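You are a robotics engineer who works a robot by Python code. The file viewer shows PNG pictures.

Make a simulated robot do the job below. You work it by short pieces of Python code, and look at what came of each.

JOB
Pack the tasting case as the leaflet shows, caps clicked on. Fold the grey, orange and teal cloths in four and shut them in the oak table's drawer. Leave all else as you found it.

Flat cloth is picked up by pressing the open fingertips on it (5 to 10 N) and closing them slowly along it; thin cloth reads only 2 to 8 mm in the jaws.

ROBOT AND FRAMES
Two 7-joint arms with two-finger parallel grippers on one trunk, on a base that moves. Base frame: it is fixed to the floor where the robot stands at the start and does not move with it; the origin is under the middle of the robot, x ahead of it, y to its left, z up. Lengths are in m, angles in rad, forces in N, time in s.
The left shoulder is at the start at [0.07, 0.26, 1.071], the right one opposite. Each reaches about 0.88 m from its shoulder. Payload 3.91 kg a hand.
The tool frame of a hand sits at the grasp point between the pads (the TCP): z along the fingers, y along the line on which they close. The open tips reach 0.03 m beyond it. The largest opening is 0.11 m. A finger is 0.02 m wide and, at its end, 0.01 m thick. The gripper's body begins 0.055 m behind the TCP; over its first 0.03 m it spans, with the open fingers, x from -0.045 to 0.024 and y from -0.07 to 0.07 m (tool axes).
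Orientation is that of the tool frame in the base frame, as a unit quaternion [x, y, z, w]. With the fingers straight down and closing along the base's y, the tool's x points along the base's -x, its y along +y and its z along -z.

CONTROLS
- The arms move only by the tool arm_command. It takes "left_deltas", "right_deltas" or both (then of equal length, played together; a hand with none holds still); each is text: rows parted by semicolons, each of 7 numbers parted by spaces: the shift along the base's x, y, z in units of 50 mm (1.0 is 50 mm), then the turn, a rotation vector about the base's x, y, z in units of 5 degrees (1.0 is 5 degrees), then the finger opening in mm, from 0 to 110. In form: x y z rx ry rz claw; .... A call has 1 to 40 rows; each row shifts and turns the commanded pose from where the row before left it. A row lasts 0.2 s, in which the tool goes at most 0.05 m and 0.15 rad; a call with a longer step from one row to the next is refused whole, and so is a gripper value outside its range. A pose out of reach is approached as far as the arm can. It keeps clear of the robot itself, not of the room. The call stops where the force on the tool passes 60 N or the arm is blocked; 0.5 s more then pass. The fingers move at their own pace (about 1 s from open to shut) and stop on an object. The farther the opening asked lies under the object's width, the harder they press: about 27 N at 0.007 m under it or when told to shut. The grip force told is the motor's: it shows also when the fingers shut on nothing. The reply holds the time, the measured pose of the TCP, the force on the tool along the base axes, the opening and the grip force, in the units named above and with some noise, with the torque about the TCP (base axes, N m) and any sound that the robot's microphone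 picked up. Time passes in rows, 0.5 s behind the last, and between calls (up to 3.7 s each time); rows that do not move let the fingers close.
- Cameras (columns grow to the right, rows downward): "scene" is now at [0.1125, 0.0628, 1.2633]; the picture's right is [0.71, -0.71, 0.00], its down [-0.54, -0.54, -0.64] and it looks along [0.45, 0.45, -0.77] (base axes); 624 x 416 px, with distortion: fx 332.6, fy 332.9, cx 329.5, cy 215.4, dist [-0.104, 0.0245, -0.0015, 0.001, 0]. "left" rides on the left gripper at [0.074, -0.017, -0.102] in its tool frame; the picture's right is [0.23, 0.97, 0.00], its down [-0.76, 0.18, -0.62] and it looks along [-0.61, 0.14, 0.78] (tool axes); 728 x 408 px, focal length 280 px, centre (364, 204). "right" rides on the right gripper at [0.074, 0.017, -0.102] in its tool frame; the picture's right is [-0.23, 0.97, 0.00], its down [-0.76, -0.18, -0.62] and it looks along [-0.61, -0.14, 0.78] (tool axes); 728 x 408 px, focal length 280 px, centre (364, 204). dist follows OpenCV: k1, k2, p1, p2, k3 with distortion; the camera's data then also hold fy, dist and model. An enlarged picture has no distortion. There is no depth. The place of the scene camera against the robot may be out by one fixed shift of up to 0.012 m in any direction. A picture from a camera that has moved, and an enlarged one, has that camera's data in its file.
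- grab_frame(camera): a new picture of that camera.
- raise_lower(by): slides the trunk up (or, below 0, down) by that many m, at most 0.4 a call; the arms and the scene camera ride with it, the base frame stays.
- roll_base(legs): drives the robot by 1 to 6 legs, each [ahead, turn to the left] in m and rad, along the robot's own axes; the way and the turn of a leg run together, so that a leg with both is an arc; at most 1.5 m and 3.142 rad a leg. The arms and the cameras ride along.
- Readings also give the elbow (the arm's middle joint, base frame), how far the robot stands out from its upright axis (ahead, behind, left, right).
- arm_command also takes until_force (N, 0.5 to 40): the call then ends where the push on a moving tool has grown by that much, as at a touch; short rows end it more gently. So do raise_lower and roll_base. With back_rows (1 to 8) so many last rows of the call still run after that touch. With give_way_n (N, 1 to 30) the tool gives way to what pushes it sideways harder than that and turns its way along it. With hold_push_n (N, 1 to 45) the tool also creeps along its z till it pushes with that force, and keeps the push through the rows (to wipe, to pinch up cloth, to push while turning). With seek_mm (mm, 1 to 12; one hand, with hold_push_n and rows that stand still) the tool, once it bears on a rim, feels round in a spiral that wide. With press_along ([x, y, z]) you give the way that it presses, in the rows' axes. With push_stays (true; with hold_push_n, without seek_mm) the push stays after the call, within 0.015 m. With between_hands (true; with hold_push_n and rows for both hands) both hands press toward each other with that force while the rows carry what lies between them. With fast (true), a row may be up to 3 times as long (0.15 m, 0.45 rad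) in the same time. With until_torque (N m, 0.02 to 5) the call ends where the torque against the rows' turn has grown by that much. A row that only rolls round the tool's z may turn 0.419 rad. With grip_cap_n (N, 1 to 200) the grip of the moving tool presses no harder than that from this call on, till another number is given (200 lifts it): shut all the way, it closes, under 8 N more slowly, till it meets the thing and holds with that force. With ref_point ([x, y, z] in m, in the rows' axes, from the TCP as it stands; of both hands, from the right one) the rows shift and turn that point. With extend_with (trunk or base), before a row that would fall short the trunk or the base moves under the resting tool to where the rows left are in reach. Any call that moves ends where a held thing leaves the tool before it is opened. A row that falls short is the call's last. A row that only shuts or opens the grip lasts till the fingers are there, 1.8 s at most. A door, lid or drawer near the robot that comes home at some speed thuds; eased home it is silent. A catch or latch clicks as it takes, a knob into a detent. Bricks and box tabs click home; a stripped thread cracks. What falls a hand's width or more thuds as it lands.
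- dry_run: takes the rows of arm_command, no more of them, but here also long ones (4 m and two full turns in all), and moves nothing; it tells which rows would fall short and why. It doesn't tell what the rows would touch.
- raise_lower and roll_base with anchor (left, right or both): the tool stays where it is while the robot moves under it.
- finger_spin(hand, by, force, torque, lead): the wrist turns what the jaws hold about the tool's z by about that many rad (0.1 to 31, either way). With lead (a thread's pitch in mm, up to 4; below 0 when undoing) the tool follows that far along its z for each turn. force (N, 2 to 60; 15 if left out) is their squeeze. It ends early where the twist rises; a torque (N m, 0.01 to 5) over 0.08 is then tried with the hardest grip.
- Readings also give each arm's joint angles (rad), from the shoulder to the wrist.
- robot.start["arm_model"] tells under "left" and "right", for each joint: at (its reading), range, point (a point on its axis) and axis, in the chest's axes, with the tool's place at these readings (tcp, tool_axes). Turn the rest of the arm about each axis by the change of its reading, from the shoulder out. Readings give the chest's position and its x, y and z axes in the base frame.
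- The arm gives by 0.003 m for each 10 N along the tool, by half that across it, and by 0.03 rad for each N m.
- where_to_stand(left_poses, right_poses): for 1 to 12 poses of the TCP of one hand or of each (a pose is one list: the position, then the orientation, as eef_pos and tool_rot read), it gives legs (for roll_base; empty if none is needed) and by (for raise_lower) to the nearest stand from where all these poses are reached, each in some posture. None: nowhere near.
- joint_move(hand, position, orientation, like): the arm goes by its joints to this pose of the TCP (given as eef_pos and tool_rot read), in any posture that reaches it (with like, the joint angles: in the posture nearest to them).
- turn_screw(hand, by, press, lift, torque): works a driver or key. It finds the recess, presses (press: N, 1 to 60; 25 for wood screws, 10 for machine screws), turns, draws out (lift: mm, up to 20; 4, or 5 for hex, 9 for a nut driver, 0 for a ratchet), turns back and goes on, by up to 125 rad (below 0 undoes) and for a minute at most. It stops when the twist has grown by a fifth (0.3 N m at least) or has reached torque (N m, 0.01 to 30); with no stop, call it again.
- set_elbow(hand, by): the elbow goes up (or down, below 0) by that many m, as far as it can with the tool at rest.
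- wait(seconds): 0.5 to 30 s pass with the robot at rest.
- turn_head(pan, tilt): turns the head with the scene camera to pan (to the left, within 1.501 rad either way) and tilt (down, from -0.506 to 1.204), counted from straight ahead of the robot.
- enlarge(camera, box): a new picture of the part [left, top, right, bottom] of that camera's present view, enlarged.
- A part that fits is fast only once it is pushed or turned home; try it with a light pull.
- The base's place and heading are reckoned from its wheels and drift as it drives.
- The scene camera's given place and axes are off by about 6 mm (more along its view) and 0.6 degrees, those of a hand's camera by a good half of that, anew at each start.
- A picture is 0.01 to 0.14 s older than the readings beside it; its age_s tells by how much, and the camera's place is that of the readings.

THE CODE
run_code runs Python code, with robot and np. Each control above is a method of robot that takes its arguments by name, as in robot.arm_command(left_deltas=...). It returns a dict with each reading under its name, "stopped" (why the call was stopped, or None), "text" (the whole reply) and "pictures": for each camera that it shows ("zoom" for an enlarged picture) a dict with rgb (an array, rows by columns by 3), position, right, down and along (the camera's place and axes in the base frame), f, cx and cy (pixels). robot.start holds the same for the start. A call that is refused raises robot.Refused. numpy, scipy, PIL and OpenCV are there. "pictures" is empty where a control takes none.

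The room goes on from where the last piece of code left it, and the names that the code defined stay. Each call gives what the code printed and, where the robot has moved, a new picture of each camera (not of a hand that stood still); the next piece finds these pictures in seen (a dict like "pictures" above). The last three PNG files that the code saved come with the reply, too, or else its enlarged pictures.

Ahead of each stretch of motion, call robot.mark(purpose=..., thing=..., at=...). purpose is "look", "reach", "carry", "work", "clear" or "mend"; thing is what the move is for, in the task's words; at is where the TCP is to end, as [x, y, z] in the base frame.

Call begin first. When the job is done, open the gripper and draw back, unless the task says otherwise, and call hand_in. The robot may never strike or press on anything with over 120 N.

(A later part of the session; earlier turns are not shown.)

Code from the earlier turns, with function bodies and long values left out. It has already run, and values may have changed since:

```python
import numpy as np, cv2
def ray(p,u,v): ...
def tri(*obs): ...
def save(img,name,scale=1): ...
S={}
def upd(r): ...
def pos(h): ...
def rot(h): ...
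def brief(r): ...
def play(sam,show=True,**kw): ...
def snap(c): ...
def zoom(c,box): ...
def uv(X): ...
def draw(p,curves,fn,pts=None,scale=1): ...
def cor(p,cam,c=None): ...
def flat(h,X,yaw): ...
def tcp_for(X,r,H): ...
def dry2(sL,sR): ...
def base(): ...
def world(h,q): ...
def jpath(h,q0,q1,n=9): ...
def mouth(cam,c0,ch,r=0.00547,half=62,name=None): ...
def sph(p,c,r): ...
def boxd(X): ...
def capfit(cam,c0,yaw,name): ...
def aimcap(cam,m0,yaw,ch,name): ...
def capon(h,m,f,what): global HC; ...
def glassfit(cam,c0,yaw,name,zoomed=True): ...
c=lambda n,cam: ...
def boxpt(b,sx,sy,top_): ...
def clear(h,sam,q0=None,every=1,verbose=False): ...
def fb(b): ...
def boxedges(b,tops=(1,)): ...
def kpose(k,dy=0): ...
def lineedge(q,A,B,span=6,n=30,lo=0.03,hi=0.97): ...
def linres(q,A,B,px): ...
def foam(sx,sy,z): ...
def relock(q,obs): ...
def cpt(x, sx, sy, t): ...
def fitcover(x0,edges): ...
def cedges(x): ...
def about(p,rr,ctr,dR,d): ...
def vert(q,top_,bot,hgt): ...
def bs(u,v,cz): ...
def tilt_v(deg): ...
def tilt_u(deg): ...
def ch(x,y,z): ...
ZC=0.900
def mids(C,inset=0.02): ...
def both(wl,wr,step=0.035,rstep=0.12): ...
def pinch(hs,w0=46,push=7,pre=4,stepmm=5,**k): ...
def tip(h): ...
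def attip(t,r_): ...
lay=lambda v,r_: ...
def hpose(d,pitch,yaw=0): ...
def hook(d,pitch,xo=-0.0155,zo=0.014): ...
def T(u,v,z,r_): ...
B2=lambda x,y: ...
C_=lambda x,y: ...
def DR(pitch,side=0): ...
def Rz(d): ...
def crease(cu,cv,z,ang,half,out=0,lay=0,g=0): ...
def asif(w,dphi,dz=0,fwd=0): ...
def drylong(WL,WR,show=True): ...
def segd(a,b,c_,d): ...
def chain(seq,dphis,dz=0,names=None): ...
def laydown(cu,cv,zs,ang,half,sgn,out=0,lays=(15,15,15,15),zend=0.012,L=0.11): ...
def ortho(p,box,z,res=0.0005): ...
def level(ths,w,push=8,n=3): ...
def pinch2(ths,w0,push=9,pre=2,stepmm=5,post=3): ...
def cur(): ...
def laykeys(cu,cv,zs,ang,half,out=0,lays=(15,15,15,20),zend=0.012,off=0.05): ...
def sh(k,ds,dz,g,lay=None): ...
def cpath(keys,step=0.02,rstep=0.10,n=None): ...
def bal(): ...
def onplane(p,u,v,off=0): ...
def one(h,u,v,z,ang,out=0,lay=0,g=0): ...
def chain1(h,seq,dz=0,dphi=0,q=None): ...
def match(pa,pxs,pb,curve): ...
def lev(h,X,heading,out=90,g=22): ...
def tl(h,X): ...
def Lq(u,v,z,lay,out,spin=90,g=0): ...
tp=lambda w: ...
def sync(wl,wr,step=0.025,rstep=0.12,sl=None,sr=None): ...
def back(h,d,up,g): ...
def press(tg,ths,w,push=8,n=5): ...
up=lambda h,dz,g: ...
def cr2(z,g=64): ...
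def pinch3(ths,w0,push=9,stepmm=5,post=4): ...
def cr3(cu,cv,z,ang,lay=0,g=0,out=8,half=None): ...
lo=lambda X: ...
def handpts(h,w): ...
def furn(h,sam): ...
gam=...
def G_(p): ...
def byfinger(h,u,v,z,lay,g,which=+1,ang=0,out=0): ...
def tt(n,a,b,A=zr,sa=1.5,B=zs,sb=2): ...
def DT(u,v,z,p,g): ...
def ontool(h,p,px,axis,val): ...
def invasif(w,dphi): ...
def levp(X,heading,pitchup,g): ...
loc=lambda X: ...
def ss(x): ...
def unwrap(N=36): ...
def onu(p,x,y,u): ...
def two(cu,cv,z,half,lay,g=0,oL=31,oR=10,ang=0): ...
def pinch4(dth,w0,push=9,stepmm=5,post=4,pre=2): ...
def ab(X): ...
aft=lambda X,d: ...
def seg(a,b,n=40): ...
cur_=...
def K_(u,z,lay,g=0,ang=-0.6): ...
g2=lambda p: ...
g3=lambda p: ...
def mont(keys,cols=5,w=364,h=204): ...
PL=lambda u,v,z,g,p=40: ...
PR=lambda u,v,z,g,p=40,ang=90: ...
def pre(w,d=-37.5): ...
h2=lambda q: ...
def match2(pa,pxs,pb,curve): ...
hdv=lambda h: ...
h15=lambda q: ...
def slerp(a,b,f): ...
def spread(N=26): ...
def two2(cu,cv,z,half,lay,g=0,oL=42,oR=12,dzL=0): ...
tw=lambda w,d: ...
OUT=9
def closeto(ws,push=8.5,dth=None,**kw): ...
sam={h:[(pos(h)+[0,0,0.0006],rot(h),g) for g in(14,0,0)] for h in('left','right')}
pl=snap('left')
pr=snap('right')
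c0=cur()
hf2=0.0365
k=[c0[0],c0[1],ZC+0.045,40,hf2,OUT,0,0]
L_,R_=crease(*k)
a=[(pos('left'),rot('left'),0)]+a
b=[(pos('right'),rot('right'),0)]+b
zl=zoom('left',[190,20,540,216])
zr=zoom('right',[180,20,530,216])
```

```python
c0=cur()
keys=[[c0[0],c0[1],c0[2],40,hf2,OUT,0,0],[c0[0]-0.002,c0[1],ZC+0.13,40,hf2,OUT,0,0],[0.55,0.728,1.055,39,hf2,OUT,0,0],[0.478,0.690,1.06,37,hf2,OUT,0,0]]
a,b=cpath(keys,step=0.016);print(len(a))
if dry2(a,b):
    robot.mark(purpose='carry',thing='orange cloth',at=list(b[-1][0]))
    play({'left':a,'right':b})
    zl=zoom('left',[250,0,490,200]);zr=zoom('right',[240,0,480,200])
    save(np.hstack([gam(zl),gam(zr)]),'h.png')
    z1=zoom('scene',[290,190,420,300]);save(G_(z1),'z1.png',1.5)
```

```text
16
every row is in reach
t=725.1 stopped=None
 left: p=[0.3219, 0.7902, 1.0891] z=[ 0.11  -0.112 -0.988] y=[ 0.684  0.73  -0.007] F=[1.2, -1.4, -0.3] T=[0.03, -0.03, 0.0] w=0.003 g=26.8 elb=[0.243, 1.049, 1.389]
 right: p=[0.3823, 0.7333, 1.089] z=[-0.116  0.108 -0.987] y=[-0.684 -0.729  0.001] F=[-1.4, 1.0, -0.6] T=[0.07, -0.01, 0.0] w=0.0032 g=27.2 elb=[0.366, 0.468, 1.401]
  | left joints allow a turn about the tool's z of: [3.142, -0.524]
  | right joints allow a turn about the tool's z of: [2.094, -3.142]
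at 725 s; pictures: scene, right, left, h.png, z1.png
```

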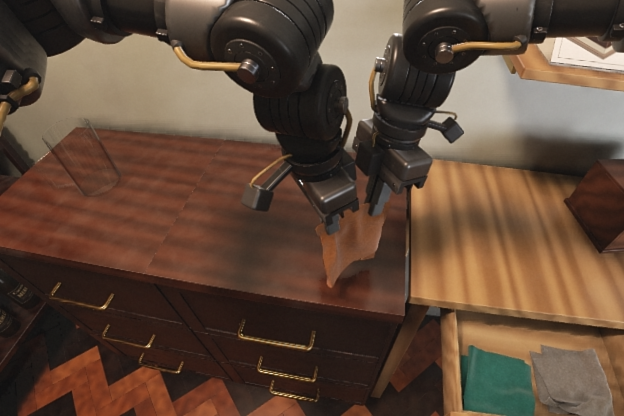

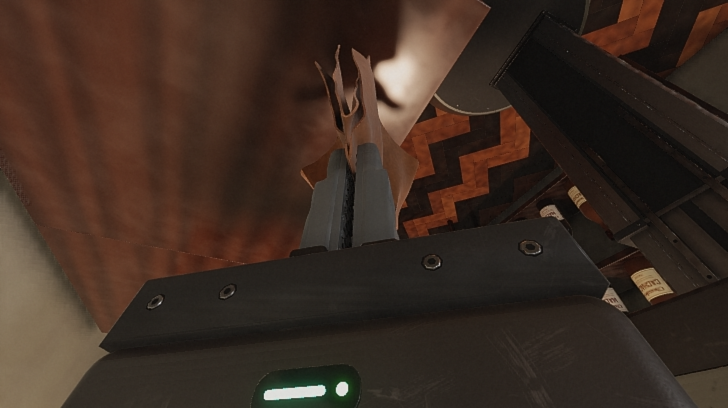

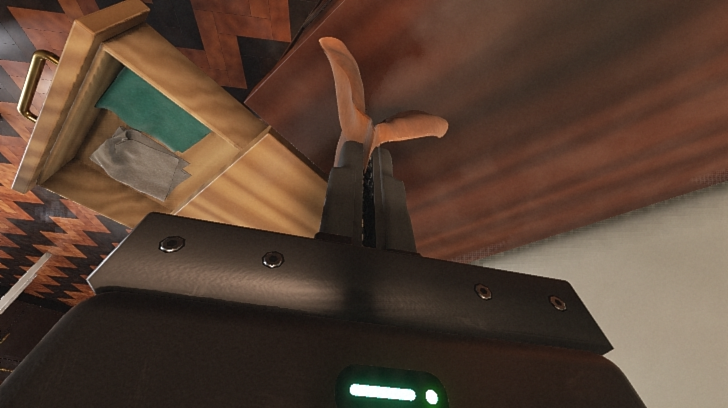

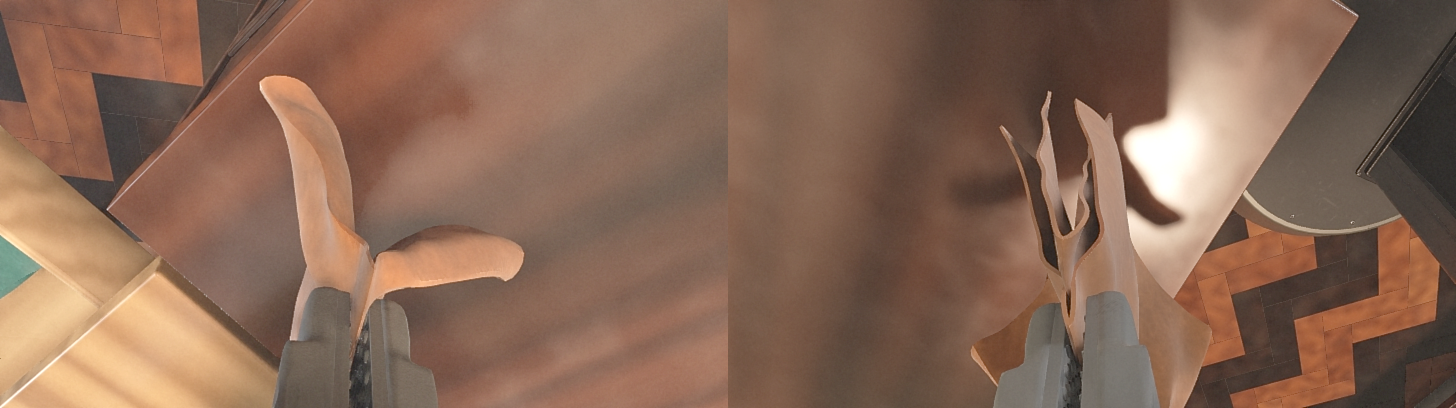

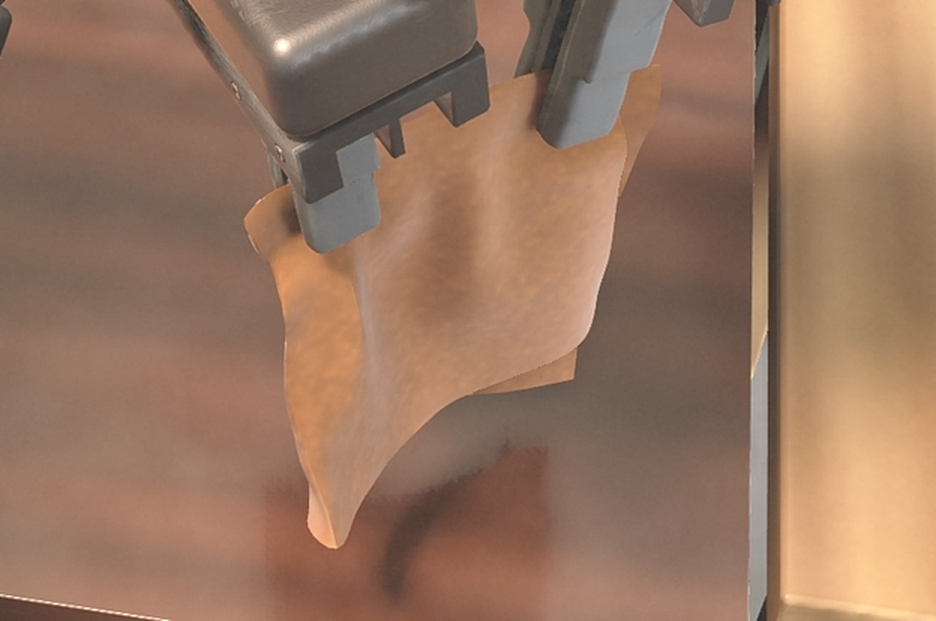

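```python
x,y,hh=S['robot x, y, heading'];B=np.array([x,y,0])
robot.mark(purpose='carry',thing='orange cloth',at=list(aft(pos('right'),-np.degrees(0.668))))
r=upd(robot.roll_base(legs=[[0,-0.668]]));brief(r);print(S['robot x, y, heading'],np.round(cur(),4))
pl=snap('left');pr=snap('right');z1=zoom('scene',[270,200,520,400])
draw(G_(cor(z1,'scene')),cur_,'a.png',scale=2);draw(G_(cor(pl,'left')),cur_,'b.png',scale=2);draw(G_(cor(pr,'right')),cur_,'c.png',scale=2)
```

```text
t=727.8 stopped=None
 left: p=[0.3156, 0.496, 1.0886] z=[ 0.015 -0.153 -0.988] y=[ 0.99   0.141 -0.007] F=[-0.1, -1.1, -0.5] T=[0.06, -0.03, 0.03] w=0.003 g=27.4 elb=[0.416, 0.746, 1.388]
 right: p=[0.3268, 0.4143, 1.0889] z=[-0.023  0.153 -0.988] y=[-0.991 -0.132  0.003] F=[-0.3, 0.3, -0.3] T=[0.05, -0.04, 0.02] w=0.0032 g=26.6 elb=[0.148, 0.218, 1.401]
[-0.0989, 0.6524, -0.465] [ 0.3946  0.3932  1.0591 -2.002   0.0366]
at 728 s; pictures: scene, right, left, a.png, b.png, c.png
```

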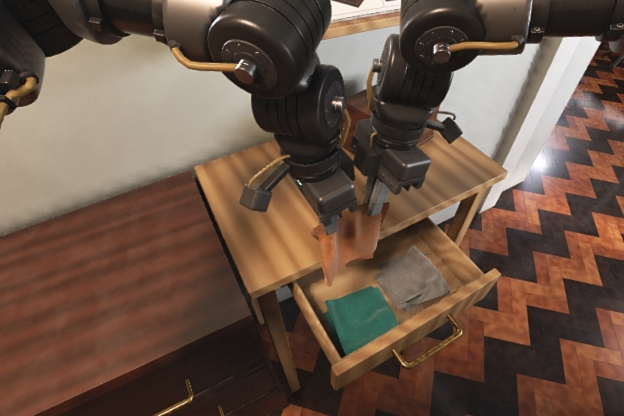

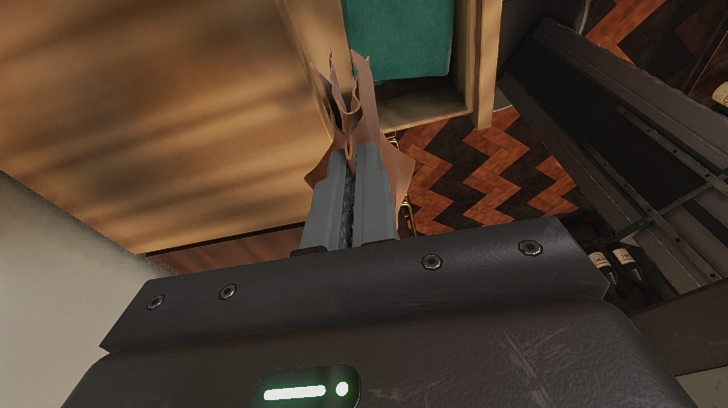

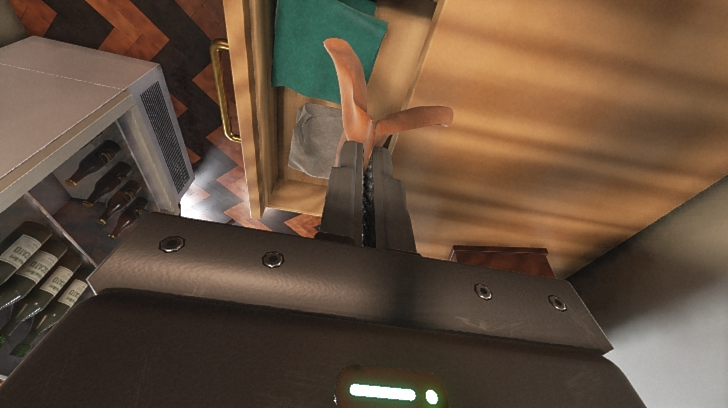

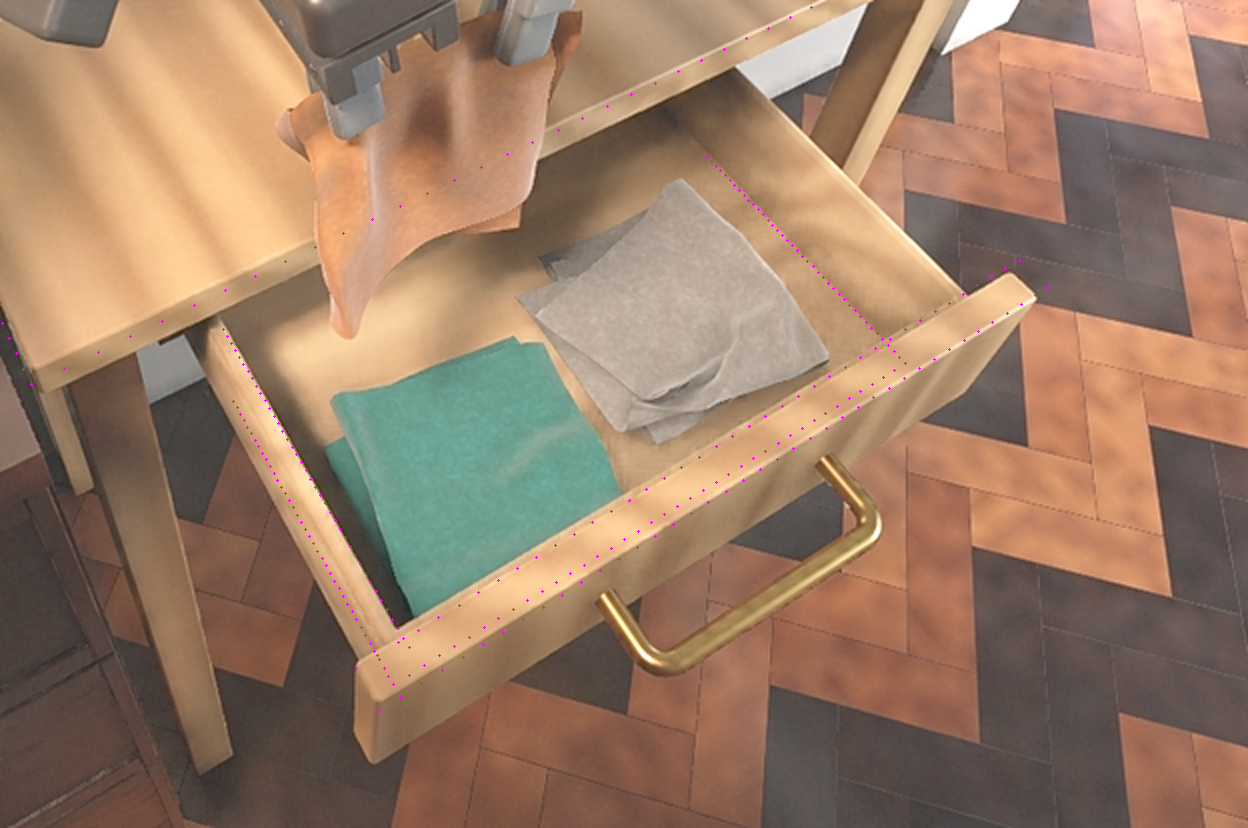

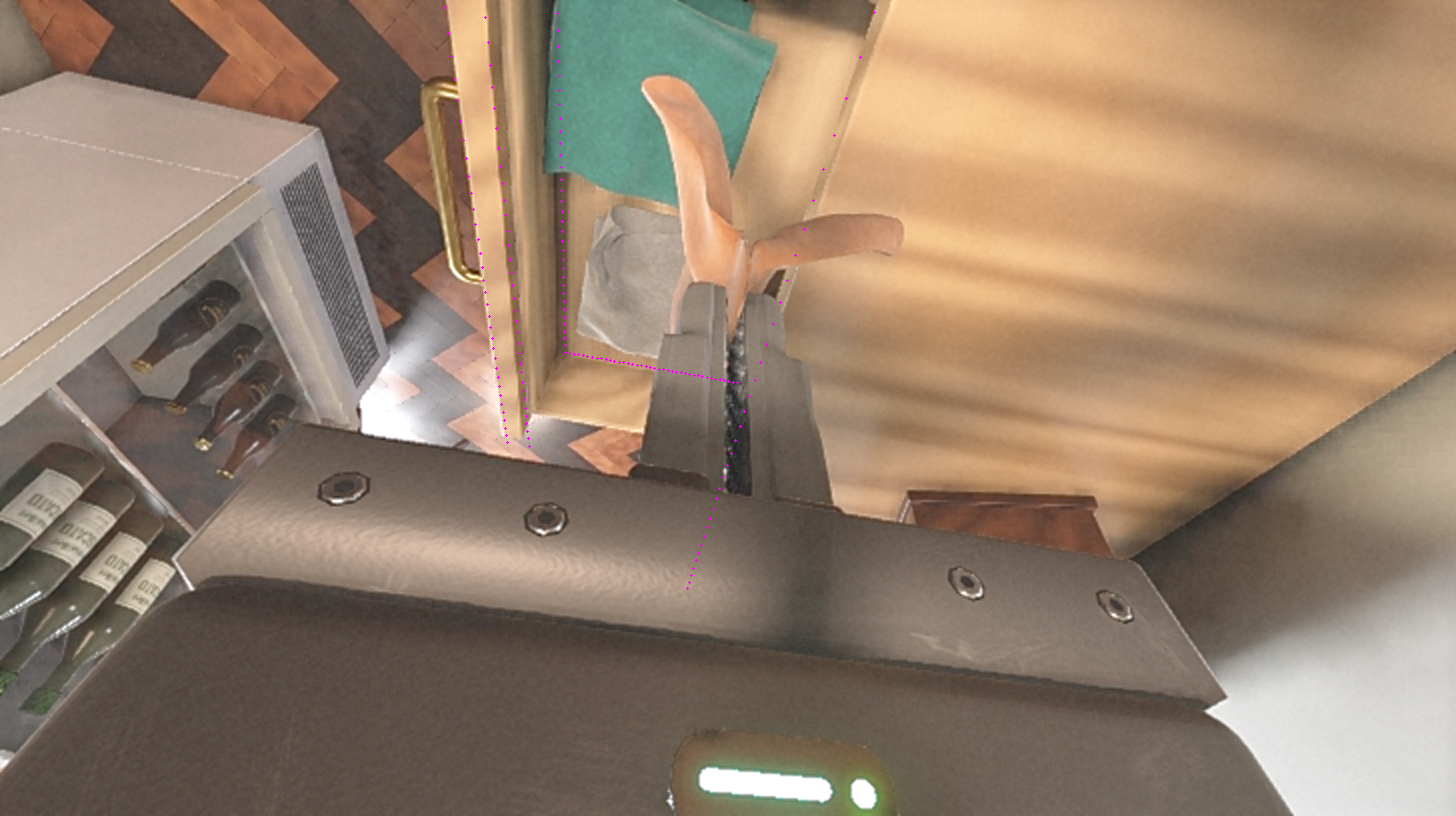

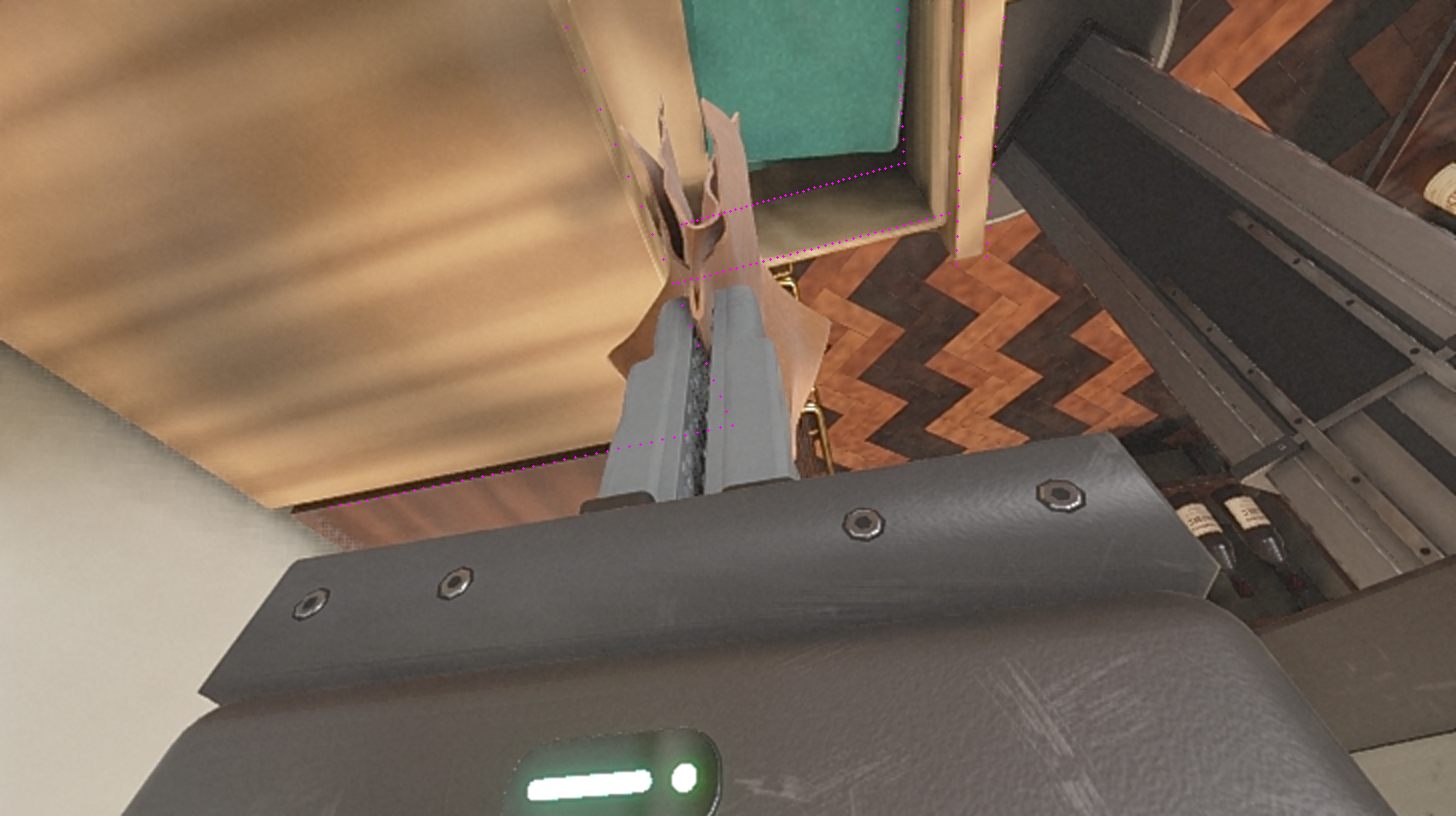

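```python
zc_=cor(z1,'scene');cl,cr_=cor(pl,'left'),cor(pr,'right')
for n,obs in(('near tube',((zc_,(347,337)),(cl,(652,80)))),('near tube2',((cr_,(830,322)),(cl,(645,85)))),('far tube',((cr_,(608,357)),(cl,(900,232)))),('near outer corner',((zc_,(528,200)),(cr_,(738,113)))),('near inner corner',((zc_,(519,229)),(cr_,(703,100)))),('teal curl',((zc_,(335,395)),(cl,(776,45)))),('teal far right',((zc_,(545,344)),(cl,(678,207))))):
    X,e=tri(*[(p,q[0]/2,q[1]/2) for p,q in obs]);print(n,uv(X).round(4),e)
print(uv(tip('left')),uv(tip('right')))
```

```text
near tube [0.3592 0.4525 0.9595] [0.0018, 0.0018]
near tube2 [0.3571 0.4486 0.9599] [0.0001, 0.0001]
far tube [0.4616 0.4236 0.9778] [0.0007, 0.0007]
near outer corner [0.3784 0.345  0.9552] [0.0021, 0.0021]
near inner corner [0.3883 0.3444 0.9236] [0.0029, 0.0029]
teal curl [0.4115 0.4314 0.7968] [0.0002, 0.0002]
teal far right [0.3696 0.3272 0.8189] [0.003, 0.003]
[0.3958 0.4298 1.059 ] [0.3933 0.3566 1.0593]
at 728 s; pictures: none, as the robot has not moved
```

```python
c0=cur();vc=0.364;hf2=0.0362
def K_(u,z,lay,g=0,ang=-1.0): return [u,vc,z,ang,hf2,OUT,lay,g]
keys1=[list(c0[:4])+[hf2,OUT,0,0],K_(0.362,1.01,0),K_(0.35,0.95,0),K_(0.354,0.908,5),K_(0.386,0.896,17),K_(0.419,0.888,27)]
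a,b=cpath(keys1,step=0.016,rstep=0.08);print(len(a))
furn('left',a);furn('right',b)
if dry2(a,b):
    robot.mark(purpose='carry',thing='orange cloth',at=list(crease(*K_(0.312,0.804,2))[1][0]))
    play({'left':a,'right':b})
    pl=snap('left');pr=snap('right');cl,cr_=cor(pl,'left'),cor(pr,'right')
    zl=zoom('left',[230,0,510,200]);zr=zoom('right',[220,0,500,200])
    save(g2(zl),'a.png',1.6);save(g2(zr),'b.png',1.6)
    z1=zoom('scene',[270,240,420,370]);save(G_(z1),'z1.png',1.5)
```

```text
18
left {'table': (0.013, 17), 'panel': (0.082, 17), 'fwall': (0.088, 11), 'lwall': (0.073, 17), 'rwall': (0.256, 17), 'cab': (0.108, 17)}
right {'table': (0.014, 17), 'panel': (0.08, 17), 'fwall': (0.086, 11), 'lwall': (0.142, 17), 'rwall': (0.139, 17), 'cab': (0.235, 17)}
every row is in reach
t=732.4 stopped=None
 left: p=[0.3304, 0.4682, 0.9144] z=[ 0.468 -0.084 -0.88 ] y=[0.88  0.135 0.455] F=[-0.5, -0.9, -0.1] T=[0.07, -0.03, 0.06] w=0.003 g=26.6 elb=[0.358, 0.6, 1.289]
 right: p=[0.3425, 0.3873, 0.9146] z=[ 0.415  0.222 -0.883] y=[-0.883 -0.137 -0.449] F=[-0.3, -0.1, -0.5] T=[-0.01, -0.04, -0.01] w=0.0032 g=27.6 elb=[0.132, 0.14, 1.252]
  | left joints allow a turn about the tool's z of: [2.967, -0.349]
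  | right joints allow a turn about the tool's z of: [2.443, -2.967]
at 733 s; pictures: scene, right, left, a.png, b.png, z1.png
```

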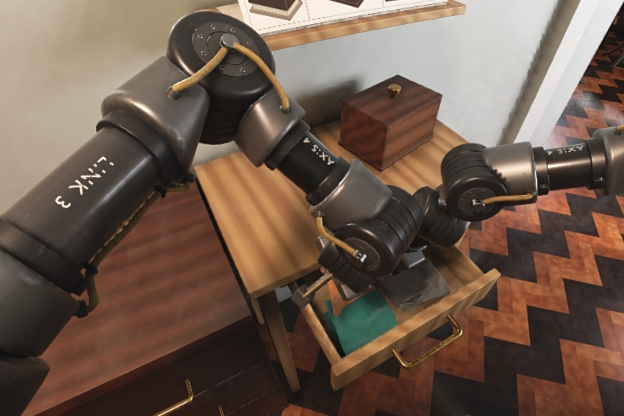

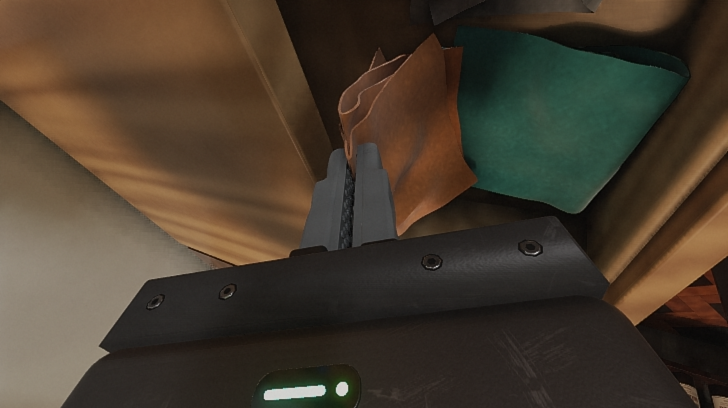

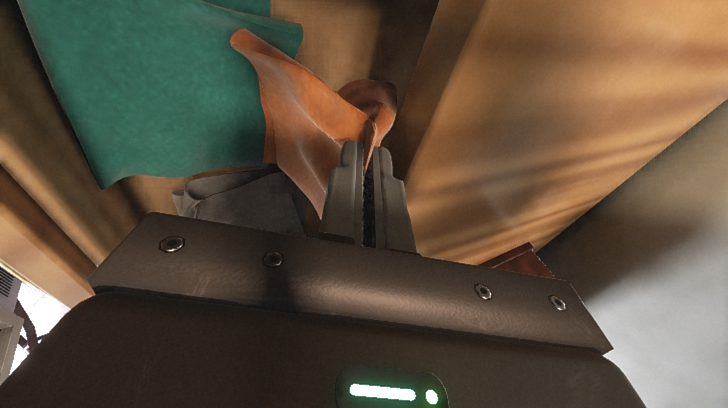

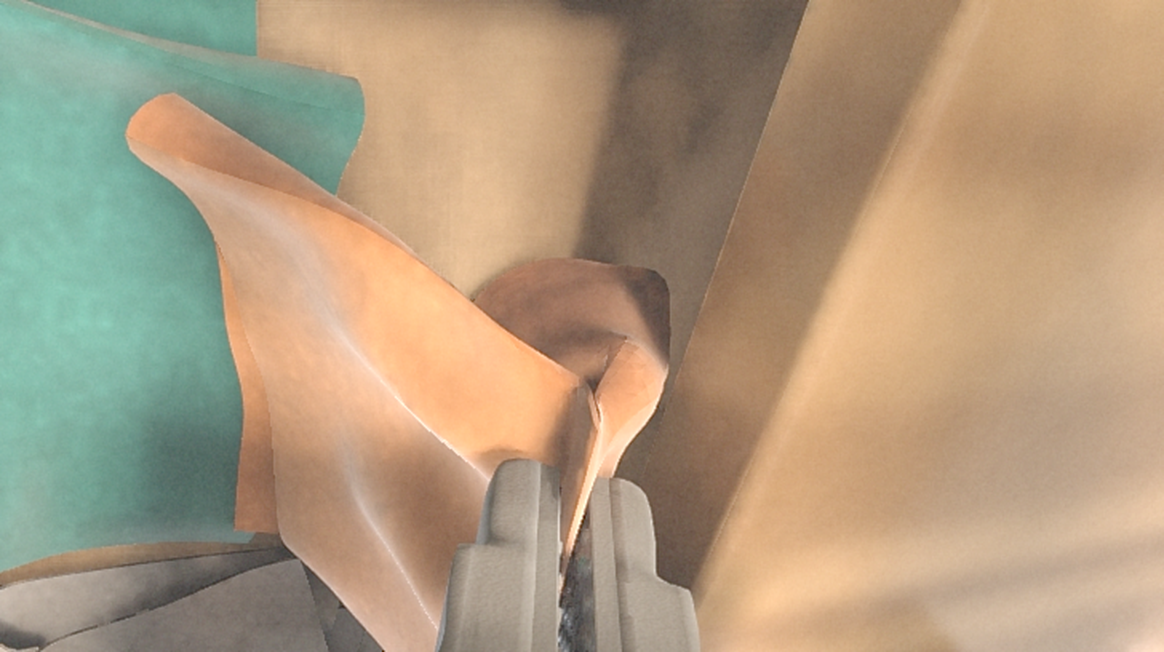

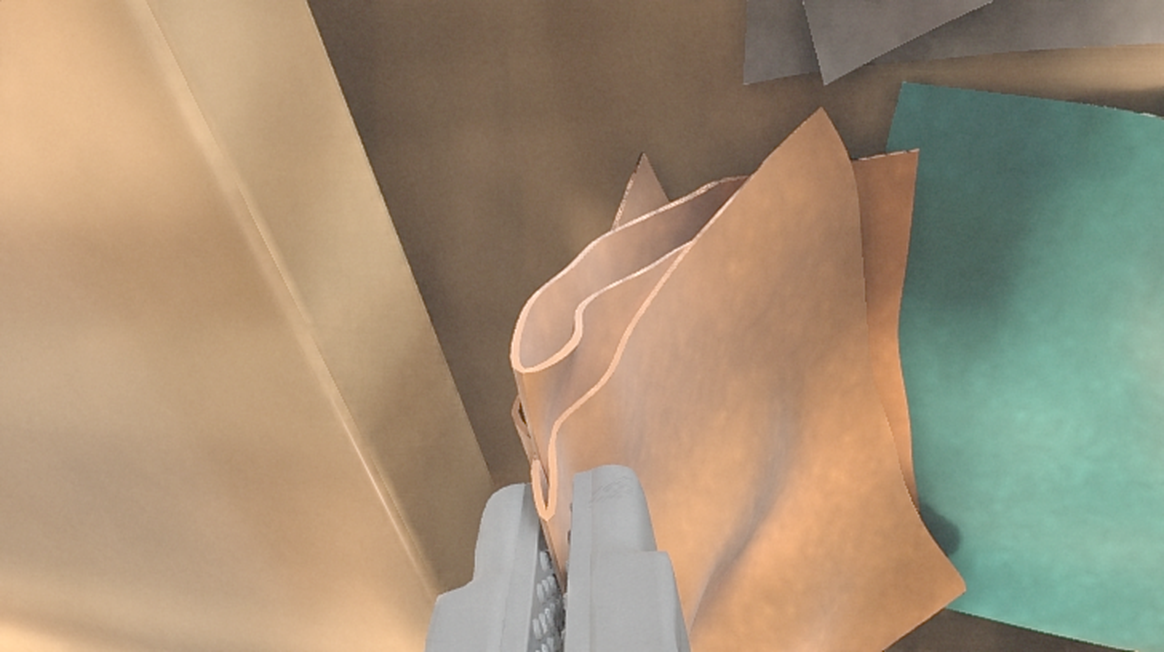

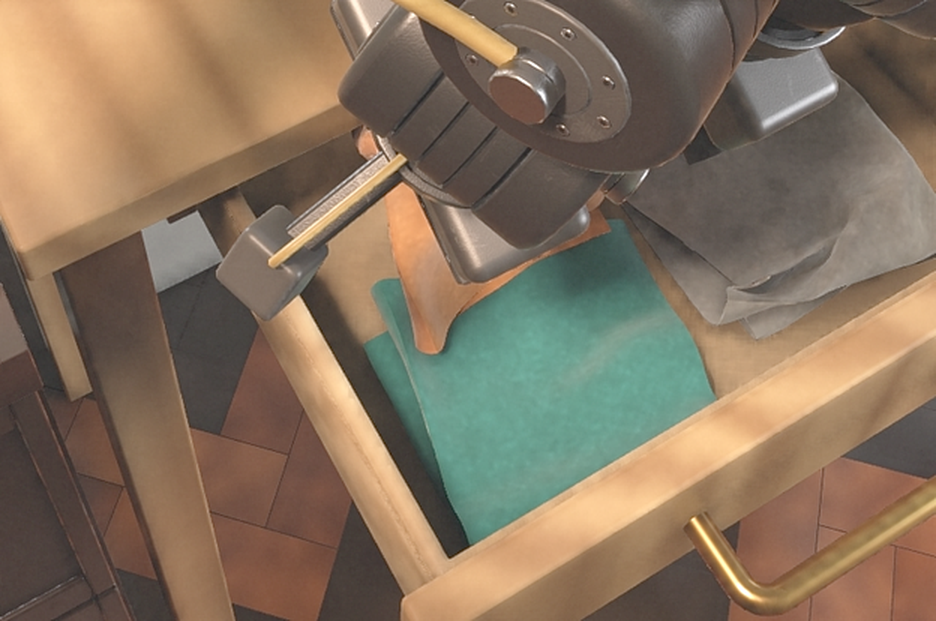

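```python
zc_=cor(z1,'scene');czl,czr=cor(zl,'left'),cor(zr,'right')
def T3(s=None,l=None,r=None,sc=(1.5,1.6,1.6)):
    obs=[(p,q[0]/k,q[1]/k) for p,q,k in zip((zc_,czl,czr),(s,l,r),sc) if q is not None]
    X,e=tri(*obs);return uv(X).round(4),e
print('near tube',T3((432,352),(135,135),(964,590)))
print('near inner',T3((610,231),(236,530),(918,150)))
print('near outer',T3(None,(283,542),(822,107)))
print('teal corner',T3((620,220),(248,542),(903,82)))
print('far tube',T3((362,145),(665,300),None))
o,d=ray(czr,644/1.6,152/1.6);print('far outer corner',[uv(o+d*(z-o[2])/d[2]).round(3) for z in(0.78,0.79,0.80)])
```

```text
near tube (array([0.3702, 0.4232, 0.7948]), [0.0028, 0.0027, 0.0014])
near inner (array([0.3849, 0.3152, 0.7819]), [0.0017, 0.0014, 0.0011])
near outer (array([0.4009, 0.3049, 0.7806]), [0.0023, 0.0023])
teal corner (array([0.3893, 0.3048, 0.7758]), [0.002, 0.0014, 0.0013])
far tube (array([0.448 , 0.4198, 0.8563]), [0.0025, 0.0025])
far outer corner [array([0.445, 0.31 , 0.78 ]), array([0.44 , 0.307, 0.79 ]), array([0.435, 0.303, 0.8  ])]
at 733 s; pictures: none, as the robot has not moved
```

```python
keys2=[K_(0.419,0.888,27),K_(0.425,0.887,37),K_(0.4245,0.877,37),K_(0.39,0.875,30),K_(0.364,0.862,23),K_(0.341,0.838,15),K_(0.323,0.818,8),K_(0.312,0.806,2)]
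a2,b2=cpath(keys2,step=0.010,rstep=0.07);print(len(a2))
furn('left',a2);furn('right',b2)
chain(list(zip(a2,b2))[::2]+[(a2[-1],b2[-1])],[0]*30)
ok=dry2(a2,b2)
```

```text
19
left {'table': (0.007, 2), 'panel': (0.018, 18), 'fwall': (0.016, 18), 'lwall': (0.051, 18), 'rwall': (0.242, 18), 'cab': (0.098, 4)}
right {'table': (0.009, 2), 'panel': (0.018, 18), 'fwall': (0.014, 18), 'lwall': (0.124, 18), 'rwall': (0.099, 18), 'cab': (0.227, 16)}
0 L err 0.00 m 0.13 [ 1.73 -0.25 -2.17  1.89 -1.34 -0.4   2.74] | R err 0.00 m 0.55 [ 1.58  0.35 -2.01  1.9  -0.67 -0.41  0.74] | arms 0.124
1 L err 0.00 m 0.05 [ 1.72 -0.35 -2.24  1.87 -1.41 -0.42  2.85] | R err 0.00 m 0.57 [ 1.52  0.41 -2.    1.95 -0.55 -0.54  0.61] | arms 0.124
2 L err 0.00 m 0.04 [ 1.7  -0.36 -2.26  1.85 -1.39 -0.43  2.85] | R err 0.00 m 0.57 [ 1.49  0.41 -1.99  1.94 -0.55 -0.55  0.58] | arms 0.124
3 L err 0.00 m 0.06 [ 1.71 -0.35 -2.22  1.88 -1.36 -0.4   2.85] | R err 0.00 m 0.54 [ 1.51  0.42 -1.99  1.98 -0.65 -0.51  0.67] | arms 0.124
4 L err 0.00 m 0.08 [ 1.7  -0.32 -2.17  1.9  -1.32 -0.38  2.82] | R err 0.00 m 0.52 [ 1.53  0.41 -1.99  2.   -0.74 -0.46  0.75] | arms 0.124
5 L err 0.00 m 0.12 [ 1.67 -0.29 -2.15  1.89 -1.27 -0.38  2.78] | R err 0.00 m 0.53 [ 1.53  0.39 -1.99  1.99 -0.8  -0.4   0.8 ] | arms 0.124
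6 L err 0.00 m 0.16 [ 1.63 -0.25 -2.13  1.88 -1.21 -0.38  2.72] | R err 0.00 m 0.56 [ 1.52  0.38 -1.99  1.95 -0.85 -0.34  0.82] | arms 0.124
7 L err 0.00 m 0.20 [ 1.58 -0.2  -2.11  1.86 -1.16 -0.38  2.65] | R err 0.00 m 0.57 [ 1.5   0.35 -2.    1.91 -0.9  -0.27  0.84] | arms 0.124
8 L err 0.00 m 0.25 [ 1.53 -0.15 -2.09  1.83 -1.09 -0.36  2.56] | R err 0.00 m 0.52 [ 1.48  0.32 -2.01  1.86 -0.95 -0.19  0.85] | arms 0.124
9 L err 0.00 m 0.30 [ 1.49 -0.1  -2.06  1.82 -1.05 -0.34  2.49] | R err 0.00 m 0.48 [ 1.48  0.29 -2.01  1.81 -0.99 -0.12  0.85] | arms 0.124
10 L err 0.00 m 0.30 [ 1.48 -0.1  -2.05  1.81 -1.06 -0.34  2.48] | R err 0.00 m 0.47 [ 1.47  0.29 -2.01  1.81 -0.99 -0.12  0.85] | arms 0.124
every row is in reach
at 733 s; pictures: scene
```

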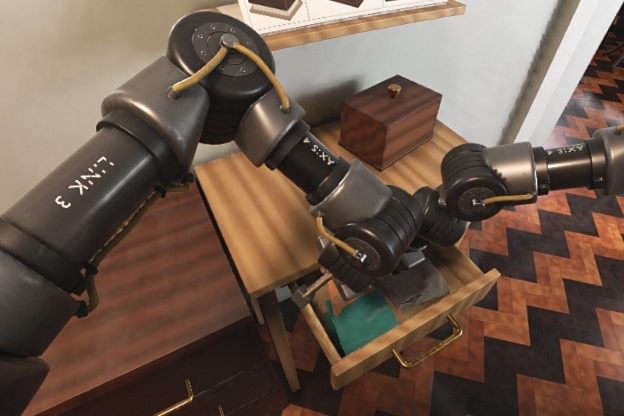

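```python
robot.mark(purpose='carry',thing='orange cloth',at=list(b2[-1][0]))
aa,bb_=cpath([K_(0.419,0.888,27),K_(0.425,0.887,37),K_(0.425,0.879,37)],step=0.008,rstep=0.06)
play({'left':aa,'right':bb_})
zl=zoom('left',[200,0,480,200]);zr=zoom('right',[250,0,530,200])
save(g2(zl),'a.png',1.6);save(g2(zr),'b.png',1.6)
z1=zoom('scene',[270,240,420,370]);save(G_(z1),'z1.png',1.5)
```

```text
t=734.7 stopped=None
 left: p=[0.3321, 0.4693, 0.9029] z=[ 0.613 -0.066 -0.787] y=[0.788 0.121 0.604] F=[-0.3, -0.8, -0.1] T=[0.05, -0.01, 0.05] w=0.003 g=27.1 elb=[0.32, 0.562, 1.274]
 right: p=[0.3451, 0.3885, 0.9025] z=[ 0.567  0.251 -0.785] y=[-0.786 -0.12  -0.606] F=[-0.2, 0.2, -0.5] T=[-0.05, -0.02, -0.03] w=0.0032 g=26.7 elb=[0.11, 0.119, 1.215]
  | left joints allow a turn about the tool's z of: [2.967, -0.175]
  | right joints allow a turn about the tool's z of: [2.618, -2.967]
at 735 s; pictures: scene, right, left, a.png, b.png, z1.png
```

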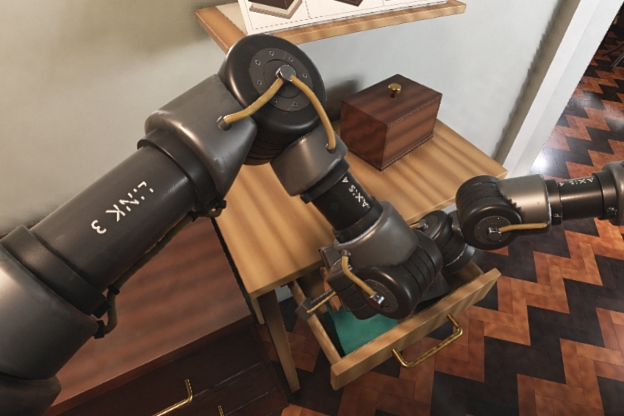

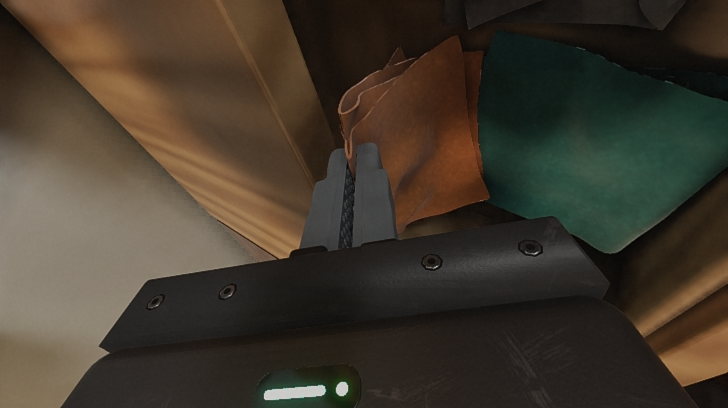

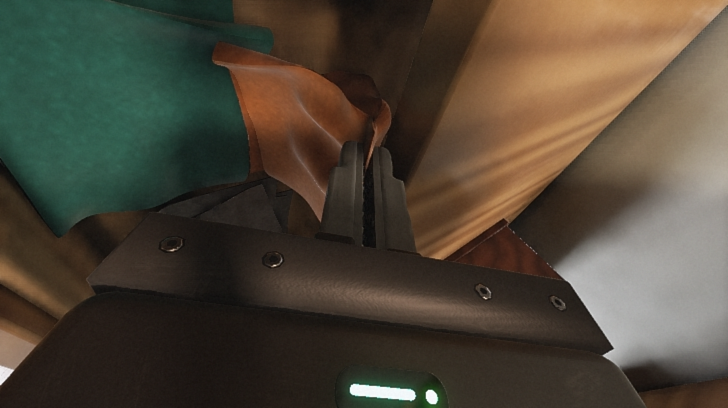

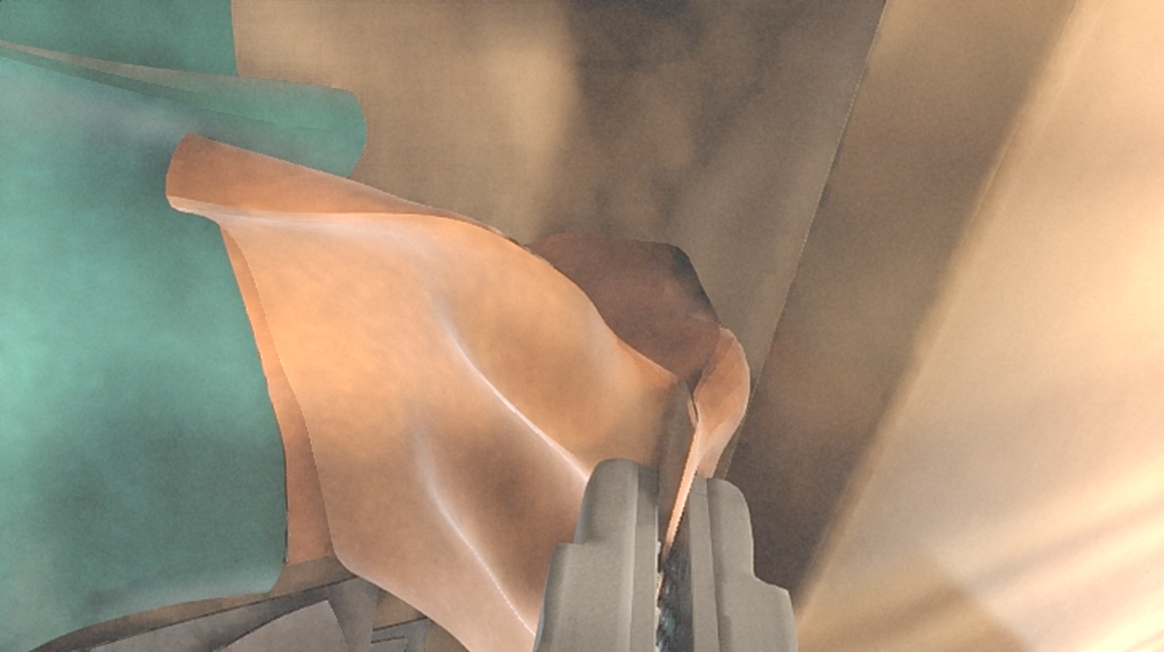

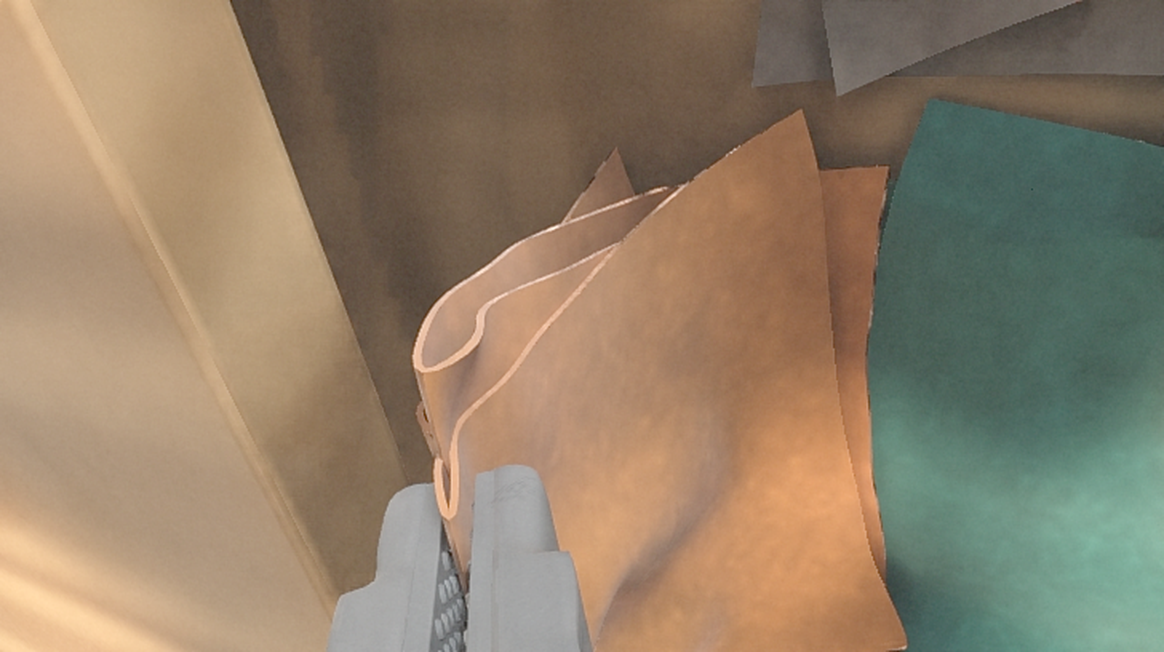

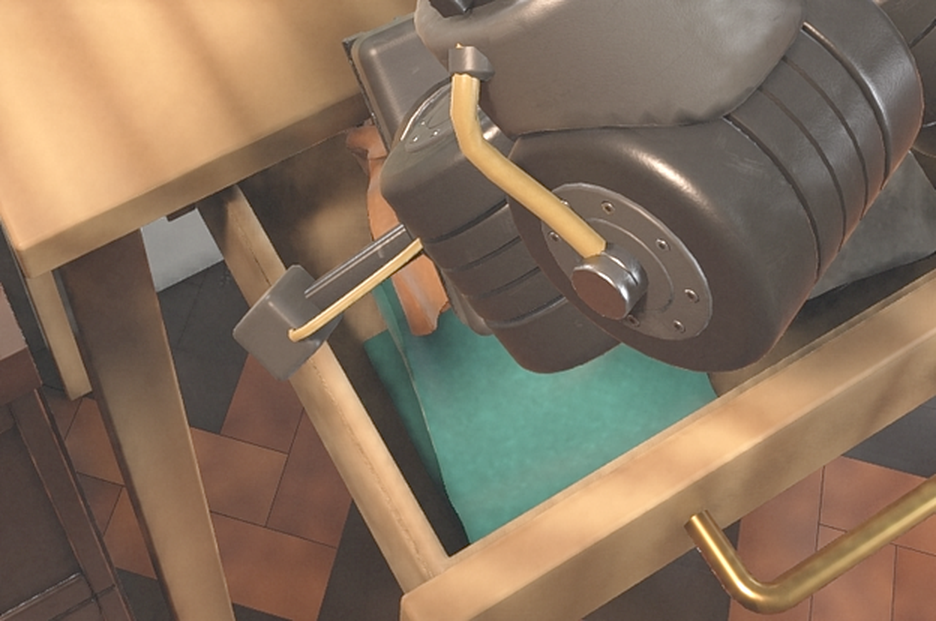

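```python
robot.mark(purpose='carry',thing='orange cloth',at=list(b2[-1][0]))
aa,bb_=cpath([K_(0.425,0.879,37),K_(0.41,0.880,35),K_(0.386,0.877,30),K_(0.366,0.866,25)],step=0.009,rstep=0.06)
if dry2(aa,bb_):
    play({'left':aa,'right':bb_})
    zl=zoom('left',[240,0,520,200]);zr=zoom('right',[220,0,500,200])
    save(g2(zl),'a.png',1.8);save(g2(zr),'b.png',1.8)
```

```text
every row is in reach
t=737.1 stopped=None
 left: p=[0.279, 0.4597, 0.8932] z=[ 0.433 -0.085 -0.897] y=[0.897 0.136 0.42 ] F=[-0.3, -0.7, 0.0] T=[0.05, -0.05, 0.04] w=0.003 g=26.7 elb=[0.332, 0.571, 1.268]
 right: p=[0.2919, 0.3788, 0.8932] z=[ 0.387  0.218 -0.896] y=[-0.896 -0.138 -0.421] F=[-0.4, 0.3, -0.5] T=[-0.01, -0.1, -0.03] w=0.0032 g=27.1 elb=[0.114, 0.122, 1.24]
  | left joints allow a turn about the tool's z of: [2.967, -0.175]
  | right joints allow a turn about the tool's z of: [2.269, -2.967]
at 737 s; pictures: scene, right, left, a.png, b.png
```

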